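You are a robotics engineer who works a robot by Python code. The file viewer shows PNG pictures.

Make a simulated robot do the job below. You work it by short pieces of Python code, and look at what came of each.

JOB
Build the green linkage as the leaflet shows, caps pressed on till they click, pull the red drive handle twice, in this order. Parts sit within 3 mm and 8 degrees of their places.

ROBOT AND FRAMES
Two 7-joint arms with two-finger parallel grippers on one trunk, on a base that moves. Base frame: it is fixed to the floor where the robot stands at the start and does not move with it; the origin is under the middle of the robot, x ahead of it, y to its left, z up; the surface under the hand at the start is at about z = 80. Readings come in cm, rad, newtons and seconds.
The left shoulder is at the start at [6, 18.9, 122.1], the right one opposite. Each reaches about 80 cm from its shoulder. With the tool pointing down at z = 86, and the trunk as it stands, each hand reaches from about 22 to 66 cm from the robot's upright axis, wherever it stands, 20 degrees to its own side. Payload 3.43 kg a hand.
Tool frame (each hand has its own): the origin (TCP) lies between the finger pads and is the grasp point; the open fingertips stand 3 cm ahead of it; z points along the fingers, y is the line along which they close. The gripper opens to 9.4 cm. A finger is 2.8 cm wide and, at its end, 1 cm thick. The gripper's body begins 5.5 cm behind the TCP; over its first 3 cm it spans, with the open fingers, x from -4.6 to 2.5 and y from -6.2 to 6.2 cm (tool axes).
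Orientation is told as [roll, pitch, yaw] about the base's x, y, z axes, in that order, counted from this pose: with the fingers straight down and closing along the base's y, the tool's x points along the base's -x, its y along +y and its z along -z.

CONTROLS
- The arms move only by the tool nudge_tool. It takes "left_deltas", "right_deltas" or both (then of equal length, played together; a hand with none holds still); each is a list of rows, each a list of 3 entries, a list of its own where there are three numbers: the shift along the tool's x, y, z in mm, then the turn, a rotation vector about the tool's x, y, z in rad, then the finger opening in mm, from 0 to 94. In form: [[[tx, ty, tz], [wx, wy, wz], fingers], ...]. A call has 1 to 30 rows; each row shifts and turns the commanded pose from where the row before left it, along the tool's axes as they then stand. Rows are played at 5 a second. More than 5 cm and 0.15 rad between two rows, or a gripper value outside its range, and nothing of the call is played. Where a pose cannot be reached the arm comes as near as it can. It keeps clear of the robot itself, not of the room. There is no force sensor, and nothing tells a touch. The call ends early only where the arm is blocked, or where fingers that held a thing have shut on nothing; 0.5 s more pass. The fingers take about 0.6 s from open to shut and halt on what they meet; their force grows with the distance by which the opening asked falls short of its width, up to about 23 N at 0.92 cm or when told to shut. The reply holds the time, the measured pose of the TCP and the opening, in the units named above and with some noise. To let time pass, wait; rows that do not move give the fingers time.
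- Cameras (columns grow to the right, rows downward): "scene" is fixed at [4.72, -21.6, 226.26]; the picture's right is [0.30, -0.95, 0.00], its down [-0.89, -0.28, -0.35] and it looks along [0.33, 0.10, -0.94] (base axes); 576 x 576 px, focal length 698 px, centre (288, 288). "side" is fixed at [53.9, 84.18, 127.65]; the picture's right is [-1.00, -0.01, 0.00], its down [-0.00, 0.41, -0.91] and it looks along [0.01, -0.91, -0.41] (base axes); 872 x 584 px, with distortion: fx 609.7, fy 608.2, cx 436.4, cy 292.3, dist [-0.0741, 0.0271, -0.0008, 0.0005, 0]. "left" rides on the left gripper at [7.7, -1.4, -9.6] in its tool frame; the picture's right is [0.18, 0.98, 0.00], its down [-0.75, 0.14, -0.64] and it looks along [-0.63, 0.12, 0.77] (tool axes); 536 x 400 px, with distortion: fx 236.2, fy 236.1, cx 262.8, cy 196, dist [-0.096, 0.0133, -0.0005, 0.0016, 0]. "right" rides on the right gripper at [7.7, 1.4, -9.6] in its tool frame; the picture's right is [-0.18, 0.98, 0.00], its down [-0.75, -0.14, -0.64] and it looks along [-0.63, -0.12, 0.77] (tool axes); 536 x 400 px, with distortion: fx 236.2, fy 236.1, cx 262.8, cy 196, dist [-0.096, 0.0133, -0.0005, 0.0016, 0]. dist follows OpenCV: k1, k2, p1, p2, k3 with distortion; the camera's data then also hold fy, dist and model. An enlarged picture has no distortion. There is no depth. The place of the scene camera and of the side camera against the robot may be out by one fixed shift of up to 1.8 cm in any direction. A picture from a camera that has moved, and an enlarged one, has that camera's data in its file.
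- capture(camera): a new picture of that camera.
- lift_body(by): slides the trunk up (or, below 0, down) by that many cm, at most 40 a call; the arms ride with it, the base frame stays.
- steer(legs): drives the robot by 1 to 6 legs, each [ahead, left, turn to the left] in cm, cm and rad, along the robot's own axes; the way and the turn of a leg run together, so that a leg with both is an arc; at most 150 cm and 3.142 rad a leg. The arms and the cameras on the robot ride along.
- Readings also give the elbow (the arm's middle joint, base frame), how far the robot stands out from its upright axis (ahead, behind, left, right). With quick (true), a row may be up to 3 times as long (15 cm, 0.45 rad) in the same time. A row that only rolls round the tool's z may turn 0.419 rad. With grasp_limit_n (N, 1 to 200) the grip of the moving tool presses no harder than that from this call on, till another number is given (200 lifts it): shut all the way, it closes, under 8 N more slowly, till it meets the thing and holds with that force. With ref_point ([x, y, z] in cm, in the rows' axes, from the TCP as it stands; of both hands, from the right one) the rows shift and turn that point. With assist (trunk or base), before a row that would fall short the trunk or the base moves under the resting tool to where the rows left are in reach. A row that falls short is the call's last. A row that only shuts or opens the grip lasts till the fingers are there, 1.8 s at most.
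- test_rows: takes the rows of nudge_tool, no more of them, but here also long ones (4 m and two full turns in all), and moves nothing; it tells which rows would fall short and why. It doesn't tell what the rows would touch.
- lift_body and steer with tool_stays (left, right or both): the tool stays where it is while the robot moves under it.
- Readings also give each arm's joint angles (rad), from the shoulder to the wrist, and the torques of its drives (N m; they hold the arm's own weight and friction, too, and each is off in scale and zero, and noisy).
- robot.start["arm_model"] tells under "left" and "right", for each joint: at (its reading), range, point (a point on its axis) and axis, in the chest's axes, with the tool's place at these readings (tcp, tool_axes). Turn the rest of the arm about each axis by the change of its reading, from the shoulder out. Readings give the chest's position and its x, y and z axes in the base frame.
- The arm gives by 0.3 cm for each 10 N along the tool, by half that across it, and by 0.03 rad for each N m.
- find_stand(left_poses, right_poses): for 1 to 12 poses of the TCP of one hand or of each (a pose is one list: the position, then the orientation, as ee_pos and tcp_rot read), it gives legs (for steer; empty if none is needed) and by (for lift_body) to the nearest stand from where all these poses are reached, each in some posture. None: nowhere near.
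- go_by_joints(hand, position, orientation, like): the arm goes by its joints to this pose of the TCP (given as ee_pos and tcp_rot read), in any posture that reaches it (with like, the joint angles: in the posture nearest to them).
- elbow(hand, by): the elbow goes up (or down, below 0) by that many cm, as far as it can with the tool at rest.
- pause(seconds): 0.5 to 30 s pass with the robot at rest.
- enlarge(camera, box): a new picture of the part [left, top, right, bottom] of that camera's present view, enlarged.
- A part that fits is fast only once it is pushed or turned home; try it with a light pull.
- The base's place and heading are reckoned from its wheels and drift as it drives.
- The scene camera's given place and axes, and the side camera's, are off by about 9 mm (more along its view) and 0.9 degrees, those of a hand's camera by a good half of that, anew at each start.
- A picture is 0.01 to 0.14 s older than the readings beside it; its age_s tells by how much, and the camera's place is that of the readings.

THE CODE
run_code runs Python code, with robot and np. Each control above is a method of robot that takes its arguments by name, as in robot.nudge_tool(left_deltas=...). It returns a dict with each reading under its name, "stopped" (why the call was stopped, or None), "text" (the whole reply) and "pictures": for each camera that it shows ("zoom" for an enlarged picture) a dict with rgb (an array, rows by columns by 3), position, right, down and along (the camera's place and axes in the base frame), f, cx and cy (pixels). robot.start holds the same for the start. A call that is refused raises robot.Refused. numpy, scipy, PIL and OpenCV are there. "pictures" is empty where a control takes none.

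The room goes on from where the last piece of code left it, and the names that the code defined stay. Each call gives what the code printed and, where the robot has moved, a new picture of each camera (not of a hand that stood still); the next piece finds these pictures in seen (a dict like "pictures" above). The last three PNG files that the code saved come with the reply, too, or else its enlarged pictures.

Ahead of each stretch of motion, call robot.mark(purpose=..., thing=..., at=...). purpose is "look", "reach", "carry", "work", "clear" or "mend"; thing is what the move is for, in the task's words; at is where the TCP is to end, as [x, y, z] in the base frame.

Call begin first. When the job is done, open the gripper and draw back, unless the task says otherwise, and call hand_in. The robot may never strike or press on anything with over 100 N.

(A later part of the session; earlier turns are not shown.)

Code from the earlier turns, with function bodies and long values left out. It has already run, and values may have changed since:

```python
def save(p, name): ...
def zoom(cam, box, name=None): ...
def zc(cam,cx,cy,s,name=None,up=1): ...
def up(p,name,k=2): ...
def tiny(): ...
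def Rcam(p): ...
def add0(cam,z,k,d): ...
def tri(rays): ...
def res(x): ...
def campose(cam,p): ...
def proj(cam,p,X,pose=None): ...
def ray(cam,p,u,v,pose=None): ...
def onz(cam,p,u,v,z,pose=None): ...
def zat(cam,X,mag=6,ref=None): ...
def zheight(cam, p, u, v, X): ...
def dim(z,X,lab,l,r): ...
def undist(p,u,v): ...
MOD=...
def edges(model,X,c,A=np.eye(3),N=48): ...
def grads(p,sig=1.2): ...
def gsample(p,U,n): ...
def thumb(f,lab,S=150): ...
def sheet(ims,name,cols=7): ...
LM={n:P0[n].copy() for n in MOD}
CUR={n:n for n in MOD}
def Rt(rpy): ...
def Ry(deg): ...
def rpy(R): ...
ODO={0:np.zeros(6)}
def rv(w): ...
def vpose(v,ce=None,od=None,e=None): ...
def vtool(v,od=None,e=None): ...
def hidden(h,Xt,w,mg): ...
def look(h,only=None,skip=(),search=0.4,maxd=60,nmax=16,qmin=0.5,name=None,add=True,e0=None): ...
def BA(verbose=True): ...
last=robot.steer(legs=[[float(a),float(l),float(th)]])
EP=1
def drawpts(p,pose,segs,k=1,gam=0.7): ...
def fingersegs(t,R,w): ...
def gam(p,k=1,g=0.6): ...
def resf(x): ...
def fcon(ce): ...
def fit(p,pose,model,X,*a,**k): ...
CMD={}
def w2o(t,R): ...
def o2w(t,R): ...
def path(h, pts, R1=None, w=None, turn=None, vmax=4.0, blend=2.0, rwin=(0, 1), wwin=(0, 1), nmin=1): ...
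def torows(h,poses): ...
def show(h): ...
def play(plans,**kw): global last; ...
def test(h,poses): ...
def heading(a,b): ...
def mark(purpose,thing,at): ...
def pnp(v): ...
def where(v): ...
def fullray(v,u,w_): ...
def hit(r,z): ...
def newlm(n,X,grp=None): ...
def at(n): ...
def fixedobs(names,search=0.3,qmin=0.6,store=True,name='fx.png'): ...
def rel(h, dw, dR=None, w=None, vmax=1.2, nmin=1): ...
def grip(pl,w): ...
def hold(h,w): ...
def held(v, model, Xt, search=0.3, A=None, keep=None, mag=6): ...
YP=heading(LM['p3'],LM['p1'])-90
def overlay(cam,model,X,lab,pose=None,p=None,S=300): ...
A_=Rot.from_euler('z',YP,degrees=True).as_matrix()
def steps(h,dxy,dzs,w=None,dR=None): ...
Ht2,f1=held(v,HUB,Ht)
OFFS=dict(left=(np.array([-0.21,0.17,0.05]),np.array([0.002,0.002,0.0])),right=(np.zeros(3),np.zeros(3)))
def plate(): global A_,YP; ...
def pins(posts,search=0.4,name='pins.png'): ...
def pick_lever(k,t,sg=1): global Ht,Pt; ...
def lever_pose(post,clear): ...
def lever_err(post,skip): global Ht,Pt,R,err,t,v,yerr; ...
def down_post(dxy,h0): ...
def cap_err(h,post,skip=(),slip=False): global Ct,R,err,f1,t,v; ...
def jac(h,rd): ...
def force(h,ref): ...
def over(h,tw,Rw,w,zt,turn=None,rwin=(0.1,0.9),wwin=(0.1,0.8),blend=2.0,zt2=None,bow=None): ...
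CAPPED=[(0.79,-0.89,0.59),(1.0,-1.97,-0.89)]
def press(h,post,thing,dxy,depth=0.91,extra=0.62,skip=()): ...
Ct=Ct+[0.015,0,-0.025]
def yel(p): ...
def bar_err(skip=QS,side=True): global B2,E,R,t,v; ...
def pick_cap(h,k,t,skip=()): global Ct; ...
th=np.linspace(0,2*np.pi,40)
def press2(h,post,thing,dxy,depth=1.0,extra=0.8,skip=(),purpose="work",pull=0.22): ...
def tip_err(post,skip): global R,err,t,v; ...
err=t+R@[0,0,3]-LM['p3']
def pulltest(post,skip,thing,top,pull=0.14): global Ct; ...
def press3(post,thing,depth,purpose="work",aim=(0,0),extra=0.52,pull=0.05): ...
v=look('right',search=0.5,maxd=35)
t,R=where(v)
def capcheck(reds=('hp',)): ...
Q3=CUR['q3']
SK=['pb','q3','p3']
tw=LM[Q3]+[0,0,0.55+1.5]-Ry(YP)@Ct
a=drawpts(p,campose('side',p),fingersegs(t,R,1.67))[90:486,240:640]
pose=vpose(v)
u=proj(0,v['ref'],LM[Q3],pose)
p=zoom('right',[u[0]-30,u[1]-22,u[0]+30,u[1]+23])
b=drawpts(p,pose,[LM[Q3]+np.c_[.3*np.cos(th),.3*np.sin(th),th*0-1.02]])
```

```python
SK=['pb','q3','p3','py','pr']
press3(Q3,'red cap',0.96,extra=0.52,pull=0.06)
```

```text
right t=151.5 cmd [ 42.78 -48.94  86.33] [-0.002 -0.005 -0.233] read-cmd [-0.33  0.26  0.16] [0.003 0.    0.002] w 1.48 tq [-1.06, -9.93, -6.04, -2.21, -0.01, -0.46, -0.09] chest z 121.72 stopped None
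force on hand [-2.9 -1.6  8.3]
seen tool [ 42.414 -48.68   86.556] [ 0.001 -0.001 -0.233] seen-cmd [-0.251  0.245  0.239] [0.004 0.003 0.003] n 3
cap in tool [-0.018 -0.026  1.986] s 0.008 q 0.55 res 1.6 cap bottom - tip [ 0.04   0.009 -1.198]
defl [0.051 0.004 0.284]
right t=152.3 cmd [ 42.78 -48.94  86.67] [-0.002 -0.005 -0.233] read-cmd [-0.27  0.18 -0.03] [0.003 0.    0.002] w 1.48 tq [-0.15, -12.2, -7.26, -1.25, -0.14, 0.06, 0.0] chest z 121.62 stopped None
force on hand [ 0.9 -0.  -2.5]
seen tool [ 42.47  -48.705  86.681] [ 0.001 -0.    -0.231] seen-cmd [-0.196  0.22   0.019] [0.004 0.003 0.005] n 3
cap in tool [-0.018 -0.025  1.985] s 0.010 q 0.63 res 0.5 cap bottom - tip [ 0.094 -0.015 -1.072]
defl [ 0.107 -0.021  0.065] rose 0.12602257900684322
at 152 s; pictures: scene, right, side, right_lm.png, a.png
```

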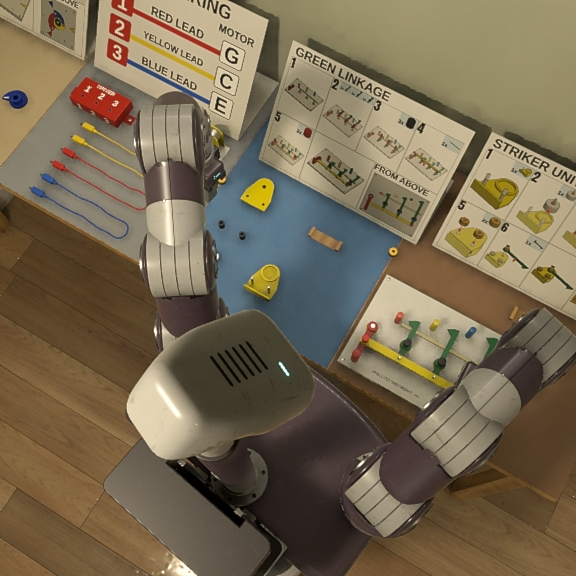

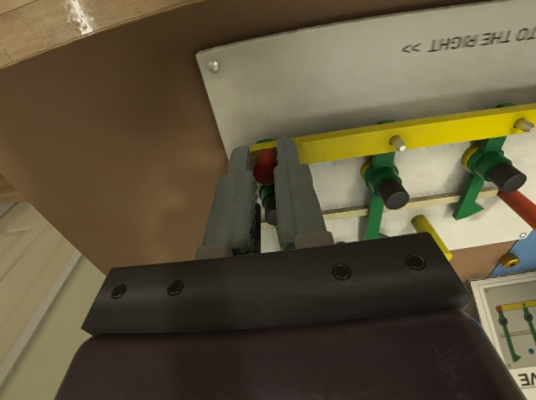

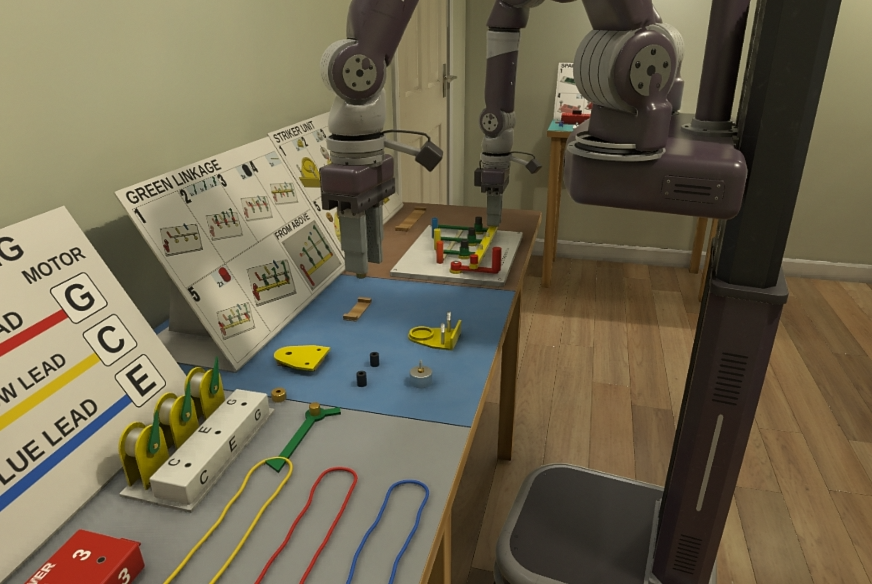

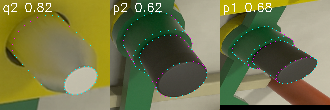

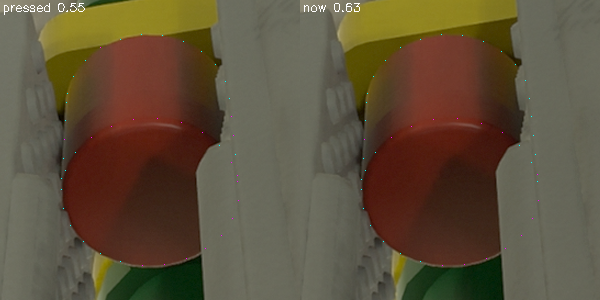

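```python
def levercheck():
    p=zat('side',LM['p3']+[3.0,0,-1],11);save(drawpts(p,campose('side',p),[LM['p3']+np.c_[.79*np.cos(th),.79*np.sin(th),th*0+0.63]],gam=0.6)[80:460],'b.png')
capcheck();levercheck()
p=zat('scene',LM[Q3],10);save(drawpts(p,campose('scene',p),[])[::2,::2],'c.png')
```

```text
p1 shift [ 0.004 -0.001] s 0.026 q 0.65
p2 shift [ 0.027 -0.017] s 0.001 q 0.66
p3 shift [ 0.014 -0.029] s -0.008 q 0.90
hp shift [-0.016  0.021] s 0.029 q 0.78
at 152 s; pictures: a.png, b.png, c.png
```

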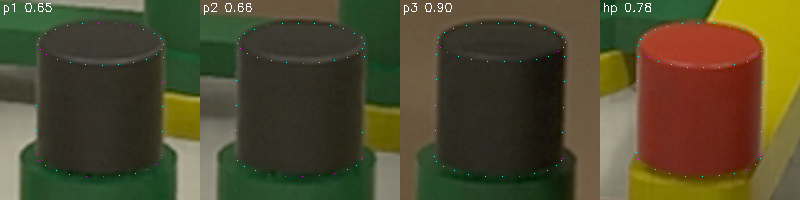

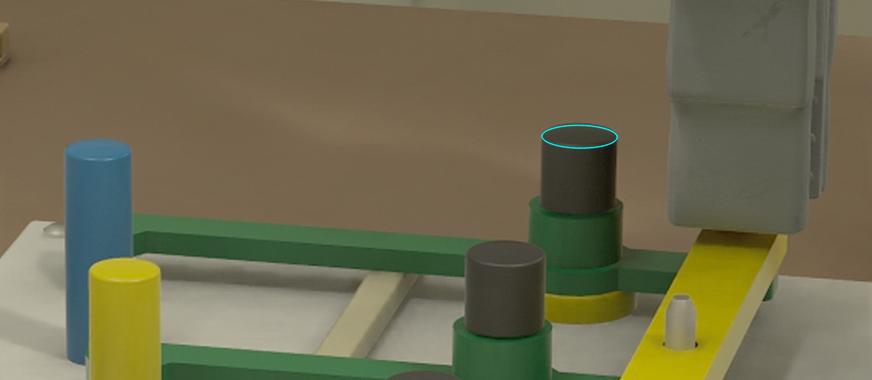

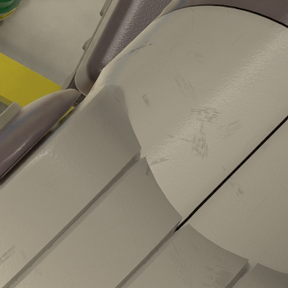

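```python
def levercheck():
    p=zat('side',LM['p3']+[3.0,0,-1],11);pose=campose('side',p)
    segs=[[LM[n]+A_@[x,0.55,z] for x in xs] for n,xs in (('p3',(1.5,9.3)),('p2',(1.5,6.8))) for z in (-1.96,-2.5)]
    save(drawpts(p,pose,segs,gam=0.6)[180:520],'b.png')
    for n,xs in (('p3',(2.9,4.0,5.5,7,8.5)),('p2',(2.9,4.0,5.5,6.3))):
        U=proj(0,p,np.array([LM[n]+A_@[x,-0.55,-1.96] for x in xs]),pose);ts=np.arange(-40,12,0.25)
        m=gsample(p,U[:,None,:]+np.array([0,1.])*ts[None,:,None],np.tile([0,1.],(len(xs),1)))
        print(n,'far edge raised by',-ts[m.argmax(1)]/(p['f']/((LM[n]-pose[0])@pose[1][:,2])))
levercheck()
```

```text
p3 far edge raised by [-0.005 -0.    -0.    -0.    -0.   ]
p2 far edge raised by [-0.015 -0.03  -0.025 -0.025]
at 152 s; pictures: b.png
```

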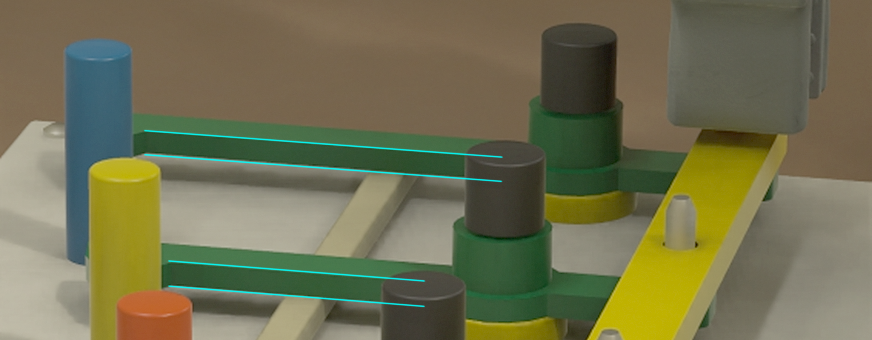

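```python
ref0=last;z0=err[2];n0=t-o2w(*CMD['right'][:2])[0]
play({'right':steps('right',[0,0],[0.08,0.15])})
force('right',ref0);cap_err('right',Q3,slip=True,skip=SK);print('defl',t-o2w(*CMD['right'][:2])[0]-n0,'rose',err[2]-z0)
sheet([thumb(f1,'pulled',300)],'c.png');capcheck();levercheck()
```

```text
right t=152.9 cmd [ 42.78 -48.94  86.82] [-0.002 -0.005 -0.233] read-cmd [-0.24  0.19 -0.03] [0.003 0.    0.002] w 1.48 tq [-0.32, -12.05, -7.57, -1.63, -0.12, 0.07, -0.01] chest z 121.62 stopped None
force on hand [-0.5 -0.5 -0.4]
seen tool [ 42.441 -48.736  86.775] [ 0.002  0.001 -0.232] seen-cmd [-0.224  0.189 -0.037] [0.005 0.004 0.004] n 3
cap in tool [-0.018 -0.024  1.984] s 0.010 q 0.62 res 0.5 cap bottom - tip [ 0.064 -0.041 -0.977]
defl [-0.028 -0.031 -0.056] rose 0.09425479918593282
p1 shift [ 0.009 -0.002] s 0.023 q 0.59
p2 shift [ 0.023 -0.017] s 0.002 q 0.55
p3 shift [ 0.012 -0.036] s -0.012 q 0.91
hp shift [-0.016  0.019] s 0.027 q 0.74
p3 far edge raised by [0.058 0.047 0.042 0.042 0.042]
p2 far edge raised by [-0.03  -0.035 -0.025 -0.045]
at 153 s; pictures: scene, side, c.png, a.png, b.png
```

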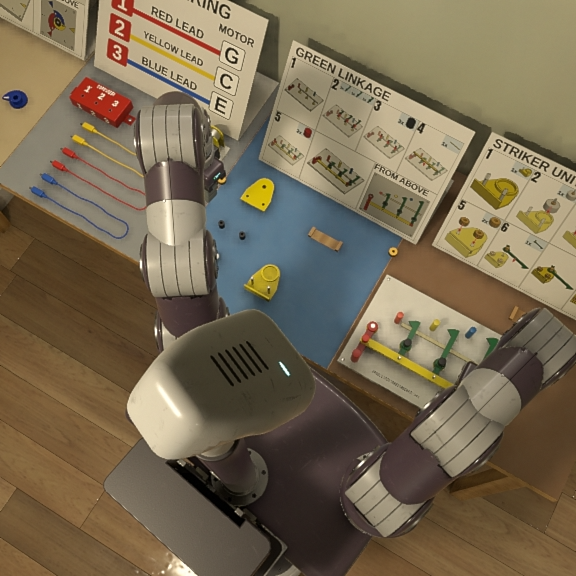

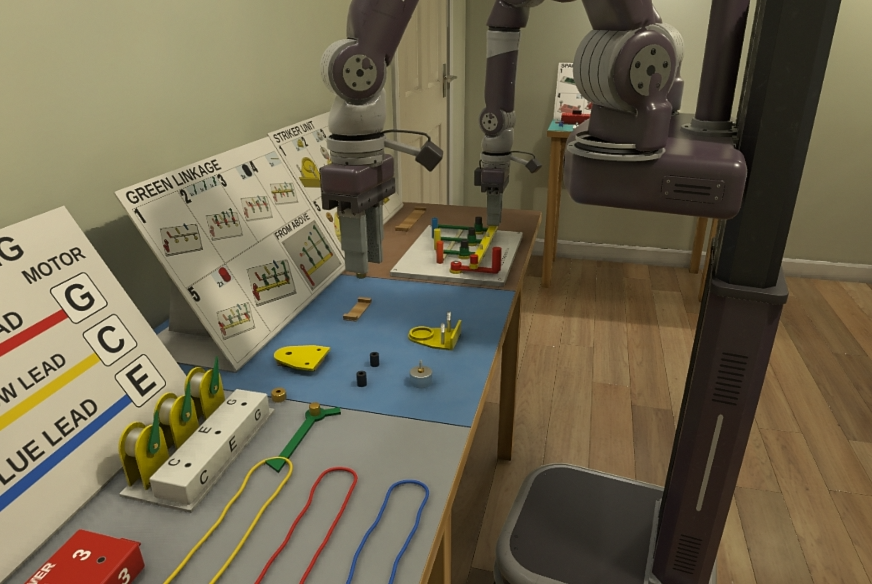

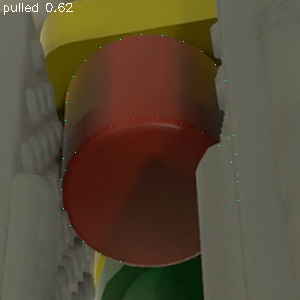

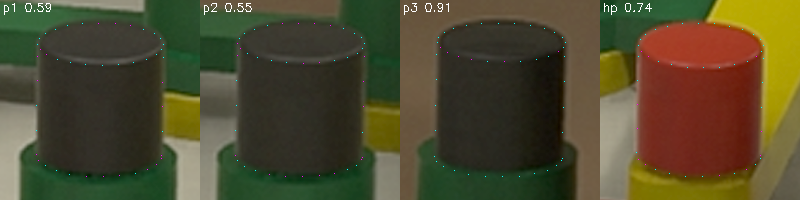

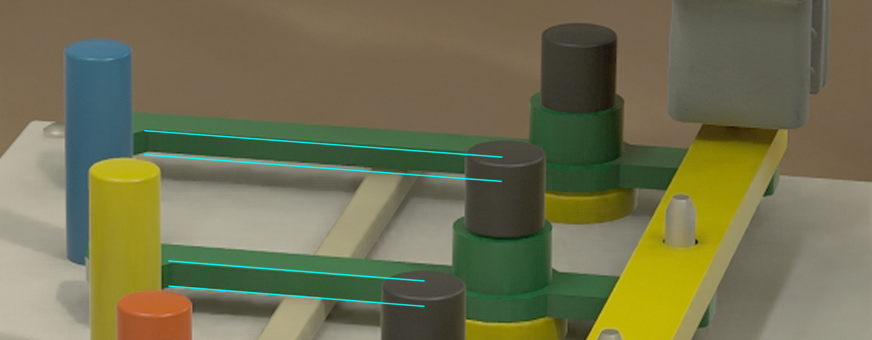

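```python
mark("clear","red cap",CMD['right'][0])
play({'right':grip(steps('right',[0,0],[-0.16]),30)})
MOD['q3']=MOD['hp']
OFFS['right']=(np.array([-0.25,0.22,-0.02]),np.array([0.002,0.004,0.002]))
pl=over('right',LM['ht']+[0,0,3+0.8],Ry(YP),30,92,zt2=92.5,blend=1.3)
pv=w2o(LM['piv'],np.eye(3))[0];t1,R1,_=pl[-1];t1=t1-[0,0,2.6]
def arc(t1,R1,pv,degs,w): 
    out=[]
    for a in degs:
        Q=rv([0,0,np.radians(a)]);out.append((pv+Q@(t1-pv),Q@R1,w))
    return out
test('right',pl+arc(t1,R1,pv,[0,6,12,18,24],30))
```

```text
right t=153.6 cmd [ 42.78 -48.94  86.66] [-0.002 -0.005 -0.233] read-cmd [-0.31  0.44 -0.  ] [0.004 0.003 0.002] w 3.03 tq [-0.36, -12.54, -6.85, -1.36, 0.02, -0.06, -0.09] chest z 121.63 stopped None
15 every row is in reach
at 154 s; pictures: scene, right, side
```

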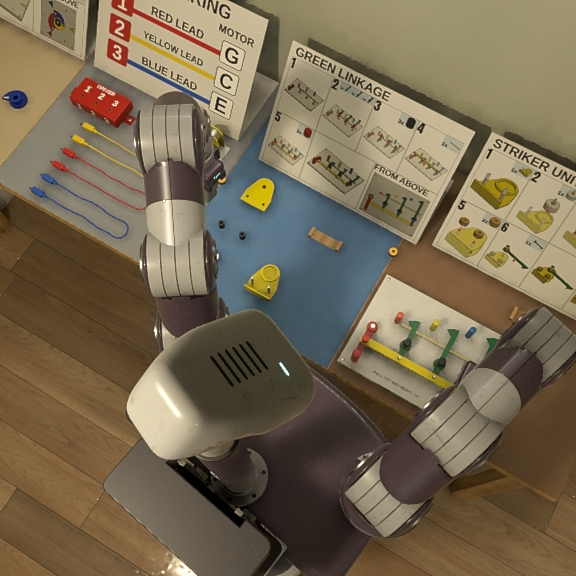

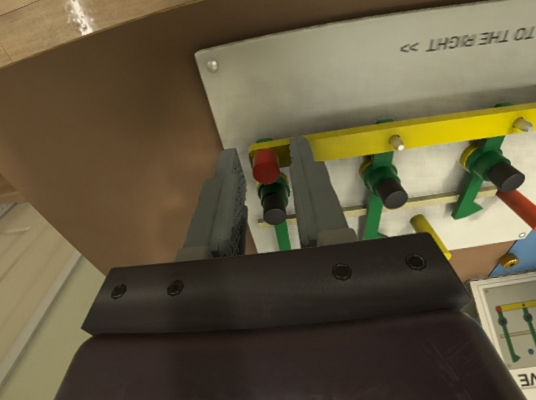

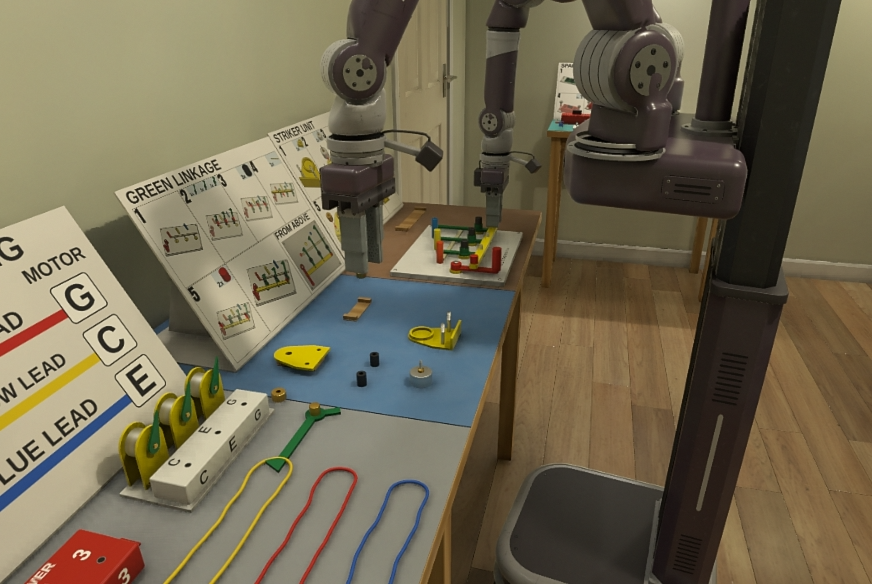

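```python
mark("reach","red drive handle",LM['ht']+[0,0,1.2])
play({'right':pl[:2]})
capcheck(('hp','q3'))
sh=[]
for n,m in (('p1',CAPPED[:1]),('p2',CAPPED[:1]),('p3',CAPPED[:1]),('hp',MOD['hp']),('q3',MOD['hp'])):
    p=zat('side',at(n),6);sh.append(fit(p,campose('side',p),m,at(n),0.2)['d'][1])
print(sh)
if np.abs(sh).max()<0.06:
    play({'right':pl[2:]})
    v=look('right',search=0.5,maxd=26,skip=['py','pr','piv']);pnp(v);t,R=where(v)
    print('handle in tool',R.T@(LM['ht']-t),dict(zip(v['obs'],v['res'].round(1).tolist())))
```

```text
right t=154.5 cmd [ 42.79 -48.6   91.26] [-0.002 -0.005 -0.233] read-cmd [-0.23  0.41  0.04] [-0.     0.002  0.001] w 3.03 tq [-0.56, -11.22, -7.64, -1.93, 0.02, 0.04, -0.09] chest z 121.77 stopped None
p1 shift [ 0.01  -0.002] s 0.021 q 0.61
p2 shift [ 0.028 -0.016] s 0.002 q 0.66
p3 shift [ 0.013 -0.025] s -0.006 q 0.89
hp shift [-0.017  0.018] s 0.025 q 0.77
q3 shift [-0.011  0.005] s -0.007 q 0.91
[np.float64(-0.004485482702691257), np.float64(-0.018075968208286247), np.float64(-0.023162439798433233), np.float64(0.017916505487111323), np.float64(0.006252549419136686)]
right t=156.5 cmd [ 43.94 -24.54  90.54] [-0.001 -0.005 -0.233] read-cmd [-0.2   0.26 -0.06] [-0.001  0.004  0.001] w 3.03 tq [-0.54, -11.49, -7.39, -1.28, -0.07, -0.08, -0.06] chest z 121.72 stopped None
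seen tool [ 43.717 -24.261  90.493] [-0.    -0.001 -0.234] seen-cmd [-0.183  0.275 -0.048] [0.001 0.003 0.002] n 3
handle in tool [ 0.057 -0.068  3.772] {'ht': [0.0, -0.2], 'hp': [0.1, 0.1], 'q1#36': [-0.0, 0.1]}
at 156 s; pictures: scene, right, side, a.png, right_lm.png
```

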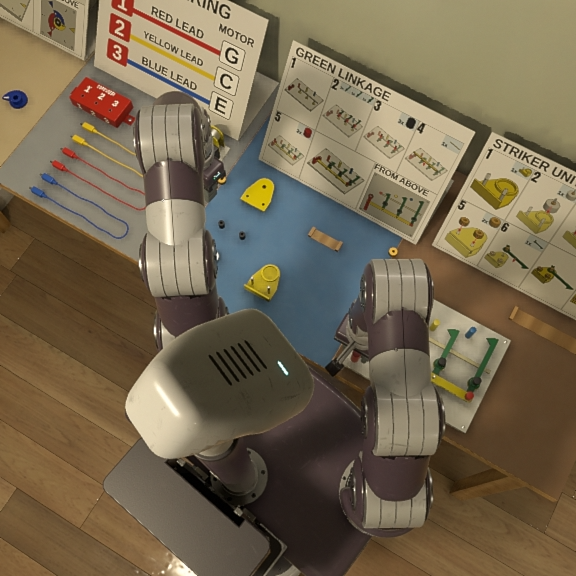

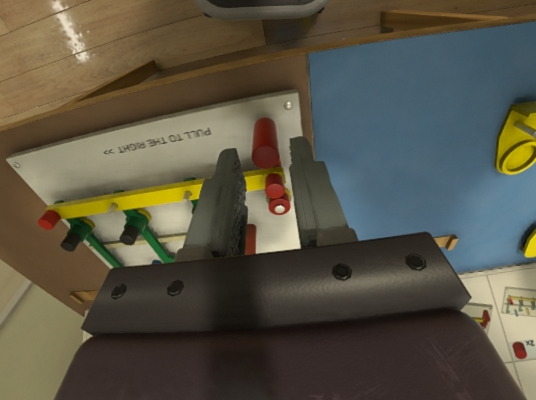

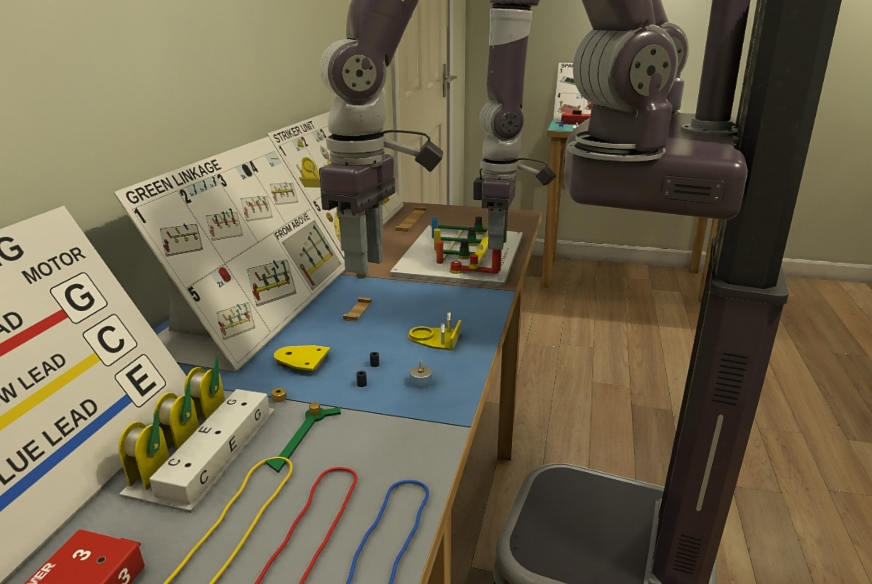

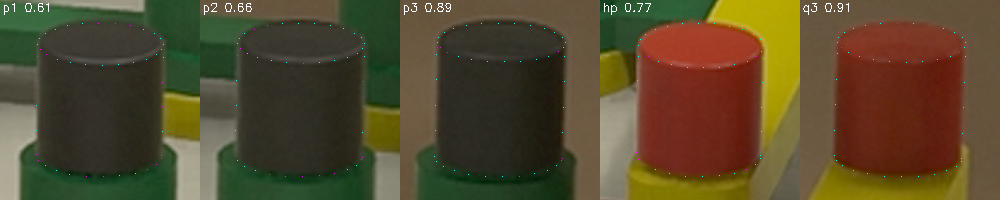

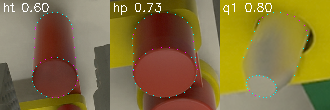

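```python
d=LM['ht']+[0,0,1.2]-R@[0,-0.03,0]-t
play({'right':grip(steps('right',d[:2]*0.8,[d[2]*0.3,d[2]*0.7,d[2]*0.93,d[2]]),0)})
ref0=last
T1,R1=CMD['right'][0].copy(),CMD['right'][1].copy()
pv=T1+rv(ODO[EP][3:]).T@((LM['piv']-LM['ht'])*[1,1,0])
Qa=rv([0,0,np.radians(20)])
mark("work","red drive handle",LM['piv']+Qa@(LM['ht']+[0,0,1.2]-LM['piv']))
play({'right':arc(T1,R1,pv,[2,6,10,13.5,16],0)});force('right',ref0)
def hooks():
    a=zat('scene',(LM['pb']+LM['p3'])/2+[1,0,0],6)['rgb'][::1,::1]
    b=zat('side',LM['py']+[-3,0,-1.5],8)['rgb'][:576,180:700]
    save(np.hstack([a,b]),'a.png')
hooks()
```

```text
right t=158.0 cmd [ 43.89 -24.57  87.97] [-0.001 -0.005 -0.233] read-cmd [-0.35  0.27 -0.15] [ 0.001  0.004 -0.004] w 1.74 tq [-0.43, -11.8, -6.55, -1.35, -0.28, 0.08, -0.15] chest z 121.72 stopped None
right t=159.4 cmd [ 43.69 -26.79  87.97] [-0.001 -0.005  0.046] read-cmd [-0.35  0.44  0.05] [0.002 0.005 0.002] w 1.75 tq [1.04, -11.01, -5.88, -1.68, -0.05, 0.17, -0.04] chest z 121.63 stopped None
force on hand [-2.1  5.   4.7]
at 159 s; pictures: scene, right, side, a.png
```

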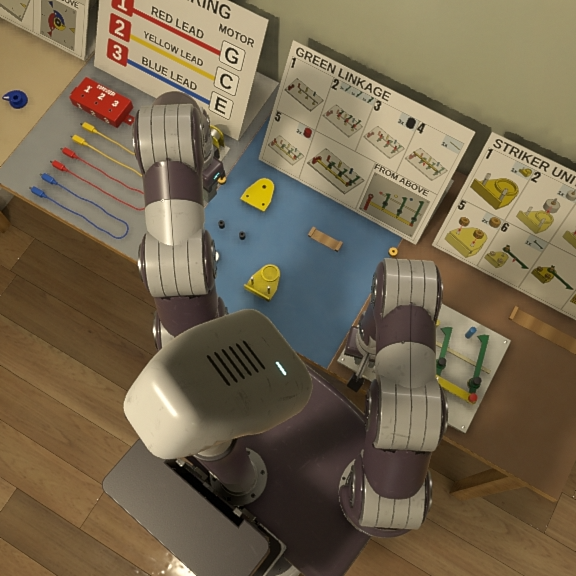

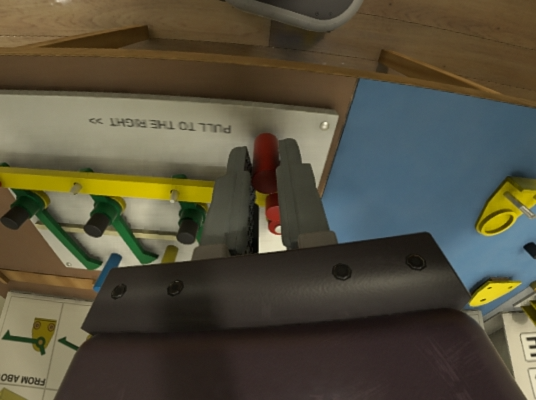

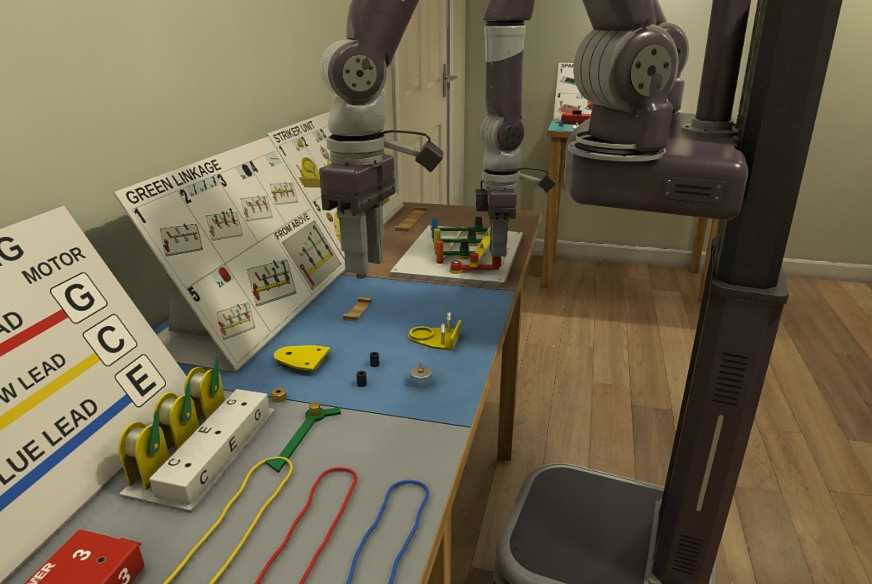

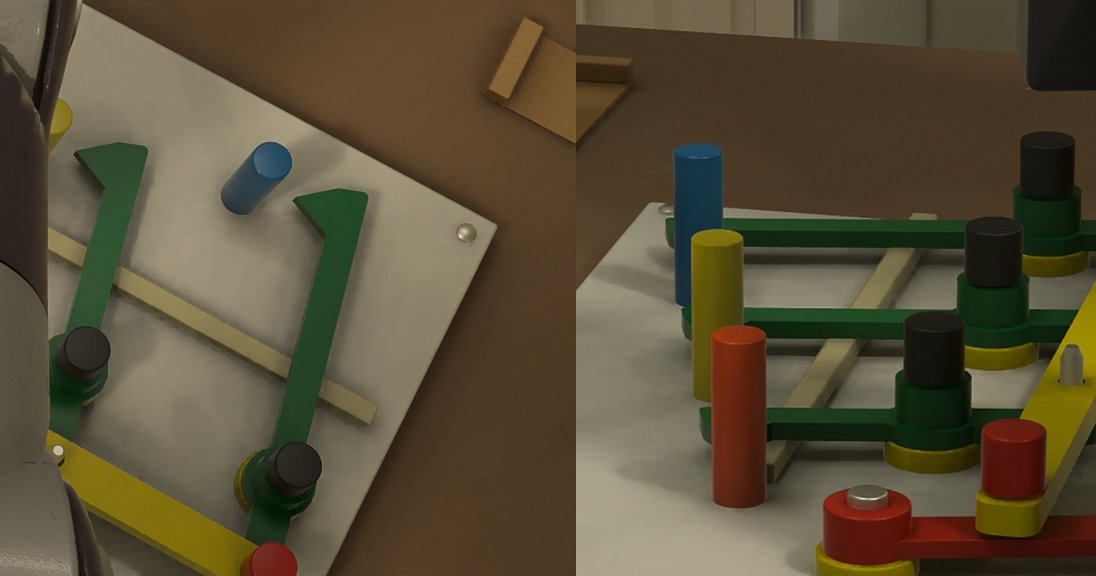

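```python
def hang():
    p=np.array(last['right_ee_pos'])-[-0.33,0.27,0];print('handle deg',(heading(pv,p)-heading(pv,T1)+180)%360-180)
play({'right':arc(T1,R1,pv,[18.5,21,22.5],0)});force('right',ref0);hang();hooks()
```

```text
right t=160.6 cmd [ 43.78 -27.69  87.97] [-0.001 -0.005  0.16 ] read-cmd [-0.36  1.16 -0.11] [ 0.01  -0.006  0.004] w 1.78 tq [7.96, -7.96, -2.35, 3.06, 0.15, 3.76, -0.14] chest z 121.74 stopped None
force on hand [ 1.2 30.3  3.2]
handle deg 16.121596388204466
at 161 s; pictures: scene, right, side, a.png
```

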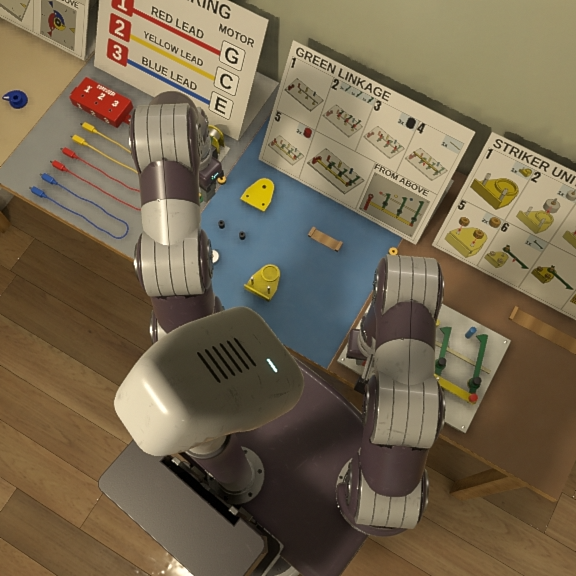

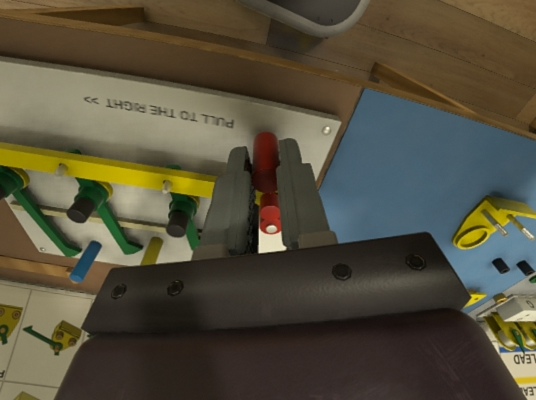

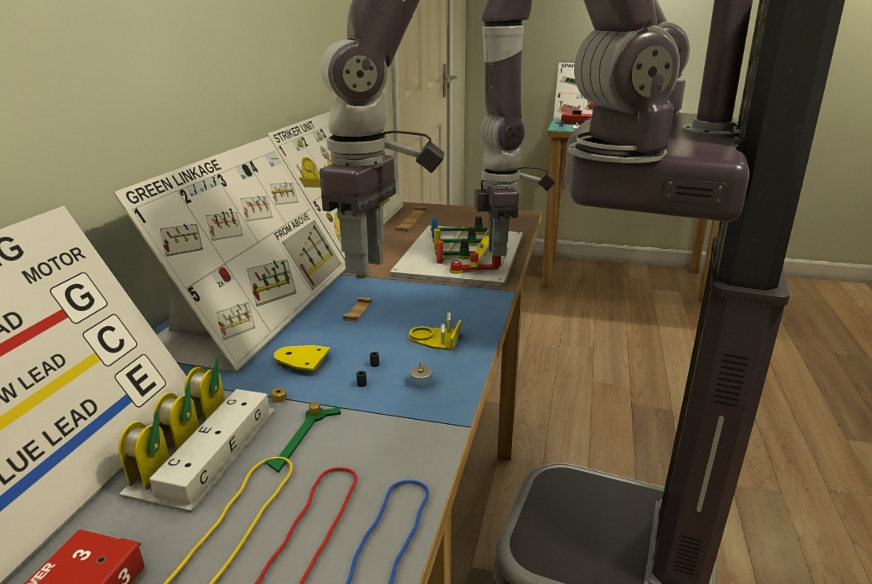

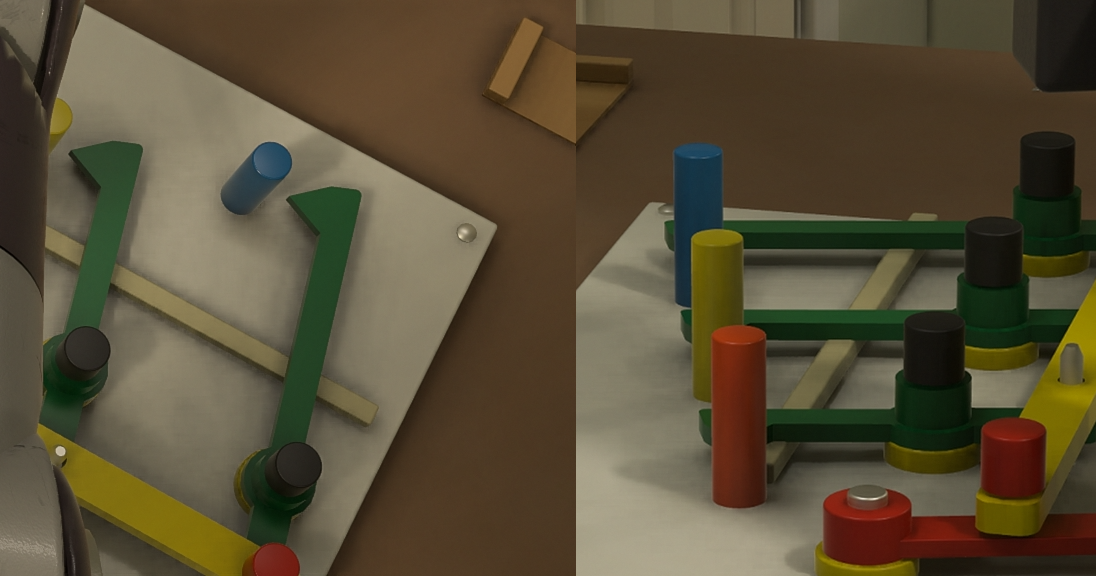

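```python
mark("work","red drive handle",LM['ht']+[0,0,1.2])
play({'right':arc(T1,R1,pv,[19.5,15,10,5,1.5,0],0)});force('right',ref0);hang();hooks()
for n in ('hp','q1'): overlay('side',MOD[n],at(n),n)
for n in ('q2','q3'): overlay('scene',MOD[n],at(n),n)
```

```text
right t=162.1 cmd [ 43.89 -24.57  87.97] [-0.001 -0.005 -0.233] read-cmd [-0.43  0.31 -0.05] [0.001 0.007 0.   ] w 1.74 tq [-0.35, -11.2, -7.11, -2.0, -0.01, -0.21, -0.16] chest z 121.67 stopped None
force on hand [-1.2 -0.5  2.2]
handle deg -0.08248479361355976
hp shift [-0.011 -0.009] s -0.007 q 0.82
q1 shift [ 0.028 -0.02 ] s 0.038 q 0.72
q2 shift [0.103 0.088] s -0.014 q 0.82
q3 shift [0.099 0.078] s 0.006 q 0.76
at 162 s; pictures: scene, right, side, a.png
```

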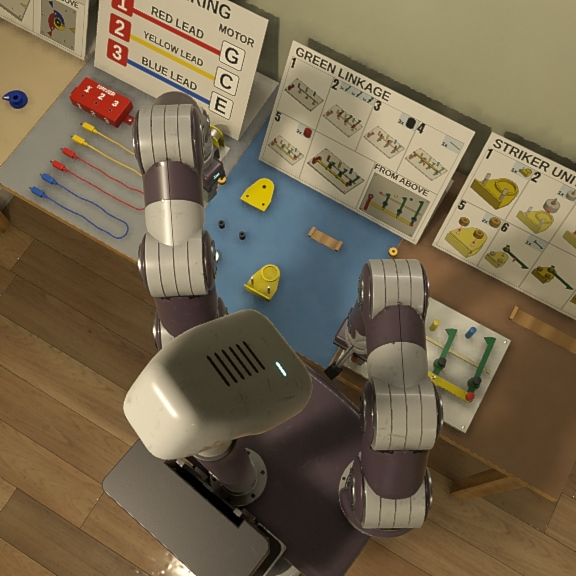

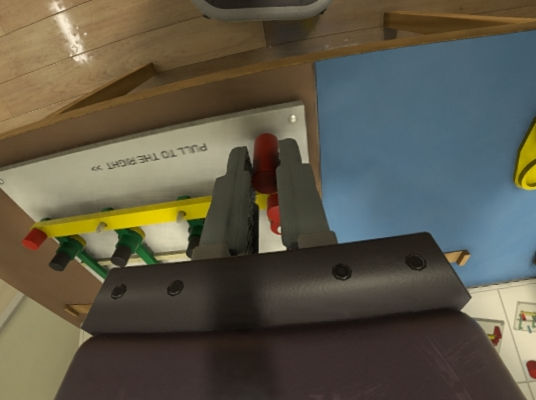

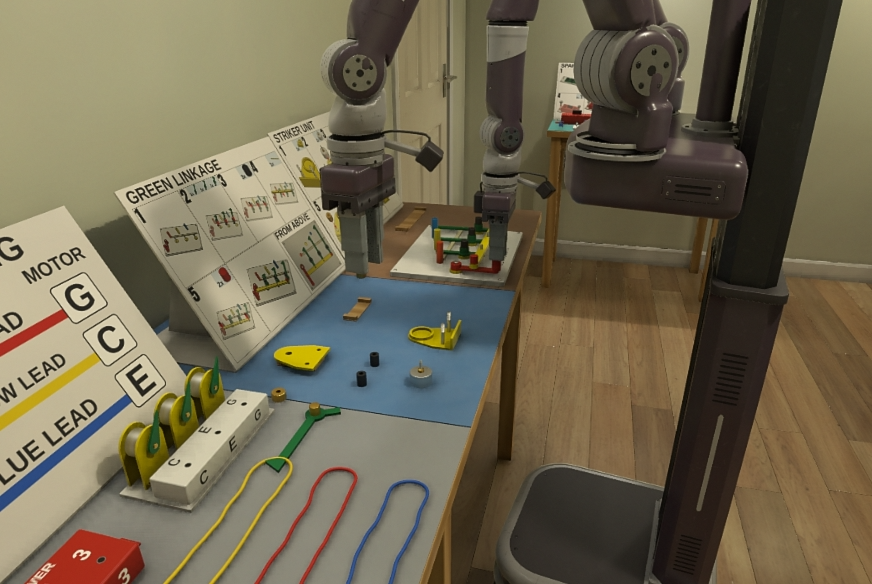

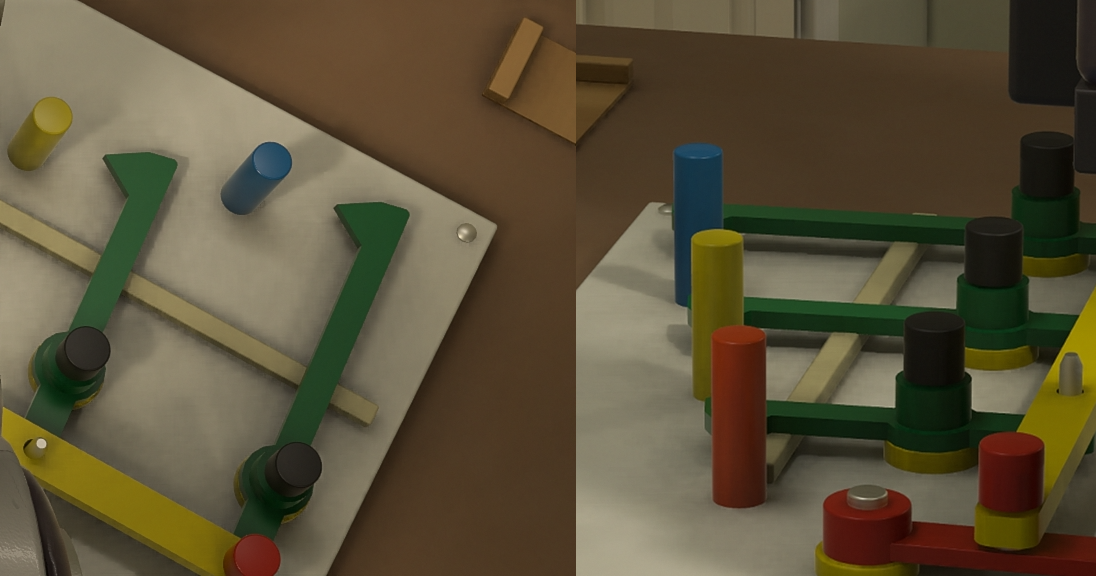

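```python
mark("work","red drive handle",LM['piv']+rv([0,0,np.radians(16)])@(LM['ht']+[0,0,1.2]-LM['piv']))
play({'right':arc(T1,R1,pv,[2,6.5,11,14.5,16.8,17.6],0)});force('right',ref0);hang();hooks()
mark("work","red drive handle",LM['ht']+[0,0,1.2])
play({'right':arc(T1,R1,pv,[15,10,5,1.5,0],0)});force('right',ref0);hang()
for n in ('hp','q1'): overlay('side',MOD[n],at(n),n)
for n in ('q2','q3'): overlay('scene',MOD[n],at(n),n)
```

```text
right t=163.6 cmd [ 43.7  -27.01  87.97] [-0.001 -0.005  0.074] read-cmd [-0.4   0.46 -0.03] [ 0.004  0.002 -0.002] w 1.74 tq [1.31, -11.25, -6.92, -1.01, -0.29, 0.24, -0.26] chest z 121.68 stopped None
force on hand [-1.7  5.1  1.3]
handle deg 16.221028705318133
right t=165.0 cmd [ 43.89 -24.57  87.97] [-0.001 -0.005 -0.233] read-cmd [-0.37  0.18 -0.02] [-0.     0.006  0.001] w 1.74 tq [-0.49, -11.29, -7.7, -1.84, 0.03, -0.26, -0.09] chest z 121.66 stopped None
force on hand [-1.3 -0.8  1.1]
handle deg 0.7212275100341117
hp shift [-0.012 -0.008] s -0.007 q 0.86
q1 shift [ 0.026 -0.018] s 0.041 q 0.73
q2 shift [0.092 0.093] s 0.013 q 0.75
q3 shift [0.093 0.075] s 0.008 q 0.74
at 165 s; pictures: scene, side, a.png
```

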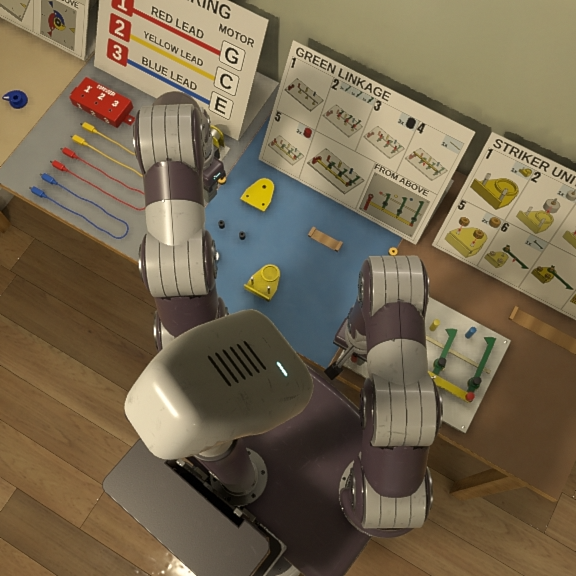

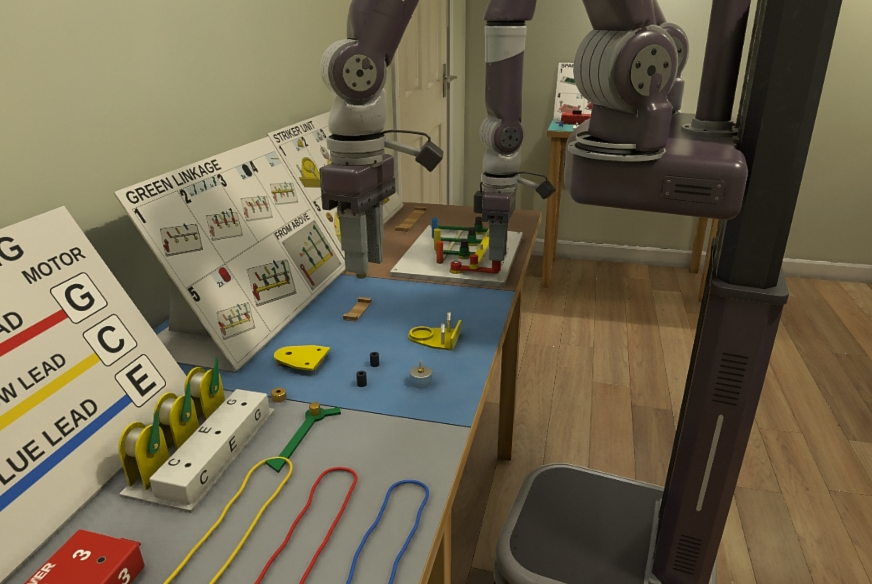

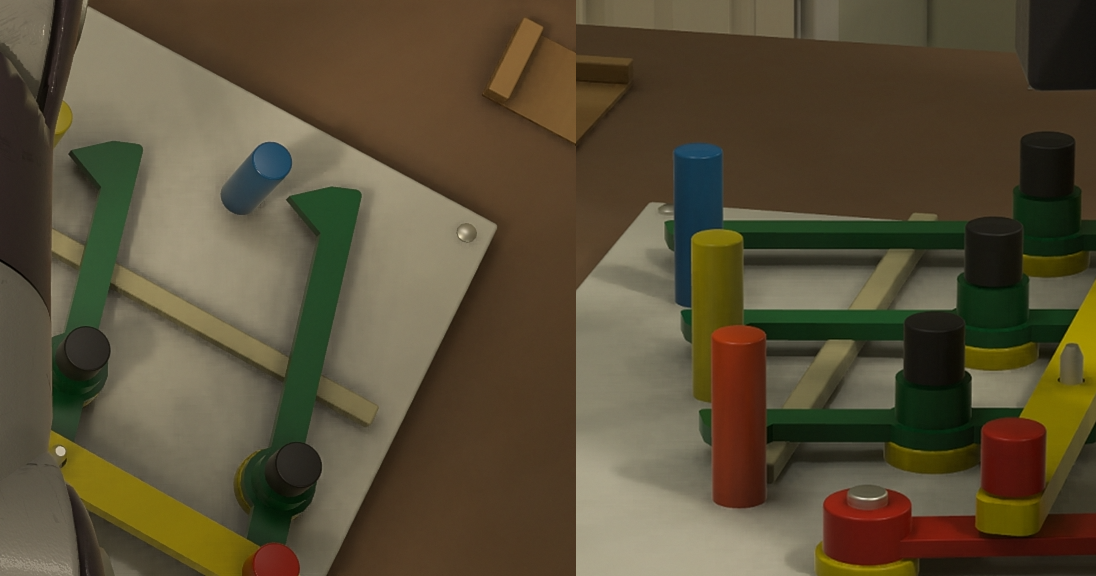

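```python
mark("clear","red drive handle",[36,-63,102])
play({'right':hold('right',40)})
t0=CMD['right'][0]
pl=path('right',[t0+[0,0,5],np.array([44,-42,96.]),np.array([36,-63,102.])],Ry(-22),94,wwin=(0.15,0.8),rwin=(0.15,1),blend=1.5)
play({'right':pl})
capcheck(('hp','q3'))
for n,post in (('hp','piv'),('q1','p1'),('q2','p2'),('q3','p3')):
    p=zat('scene',at(n),6);f=fit(p,campose('scene',p),MOD[n],at(n),0.4);d=A_.T@(onz('scene',p,*f['uv'],at(n)[2])-LM[post]);print(n,d[:2],'deg %.1f'%np.degrees(np.arctan2(-d[1],-d[0])),f['q'])
fixedobs(['sp1','sp2','nut1','nut2','y3'],search=0.3,store=False,name='fx.png')
save(zat('scene',(LM['p1']+LM['p2'])/2+[2,0,-2],3),'b.png');save(zat('side',LM['p1'],7),'c.png');capcheck(('hp','q3'))
```

```text
right t=165.5 cmd [ 43.89 -24.57  87.97] [-0.001 -0.005 -0.233] read-cmd [-0.28  0.34 -0.23] [0.003 0.002 0.002] w 4.01 tq [-0.55, -11.96, -6.68, -1.02, -0.04, -0.1, -0.07] chest z 121.68 stopped None
right t=168.7 cmd [ 36. -63. 102.] [ 0.     0.    -0.384] read-cmd [-0.25  0.29 -0.04] [0.001 0.002 0.003] w 9.39 tq [-0.87, -11.47, -8.09, -3.47, -0.12, -0.08, -0.05] chest z 121.74 stopped None
p1 shift [ 0.005 -0.004] s 0.014 q 0.66
p2 shift [ 0.028 -0.014] s 0.008 q 0.71
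p3 shift [ 0.013 -0.024] s -0.007 q 0.92
hp shift [-0.012  0.019] s 0.027 q 0.77
q3 shift [ 0.031 -0.04 ] s -0.006 q 0.88
hp [-3.589  0.005] deg -0.1 0.6956521739130435
q1 [-3.605 -0.086] deg 1.4 0.5978260869565217
q2 [-3.599 -0.131] deg 2.1 0.8152173913043478
q3 [-3.596 -0.129] deg 2.1 0.717391304347826
side sp1 q 0.96 [ 0.   -0.01]; side sp2 q 0.95 [-0.   -0.01]; side nut1 q 1.00 [0.01 0.01]; side nut2 q 0.52 [-0.22  0.35]; side y3 q 1.00 [ 0.01 -0.  ]; scene sp1 q 0.97 [ 0.   -0.01]; scene sp2 q 0.97 [ 0.   -0.01]; scene nut1 q 0.79 [-0.01  0.02]; scene nut2 q 1.00 [-0.  0.]; scene y3 q 1.00 [-0.   -0.01]; p1 shift [ 0.004 -0.003] s 0.013 q 0.64
p2 shift [ 0.026 -0.016] s 0.007 q 0.71
p3 shift [ 0.013 -0.024] s -0.007 q 0.91
hp shift [-0.013  0.018] s 0.027 q 0.78
q3 shift [ 0.028 -0.039] s -0.007 q 0.87
at 169 s; pictures: scene, right, side, b.png, c.png, a.png
```

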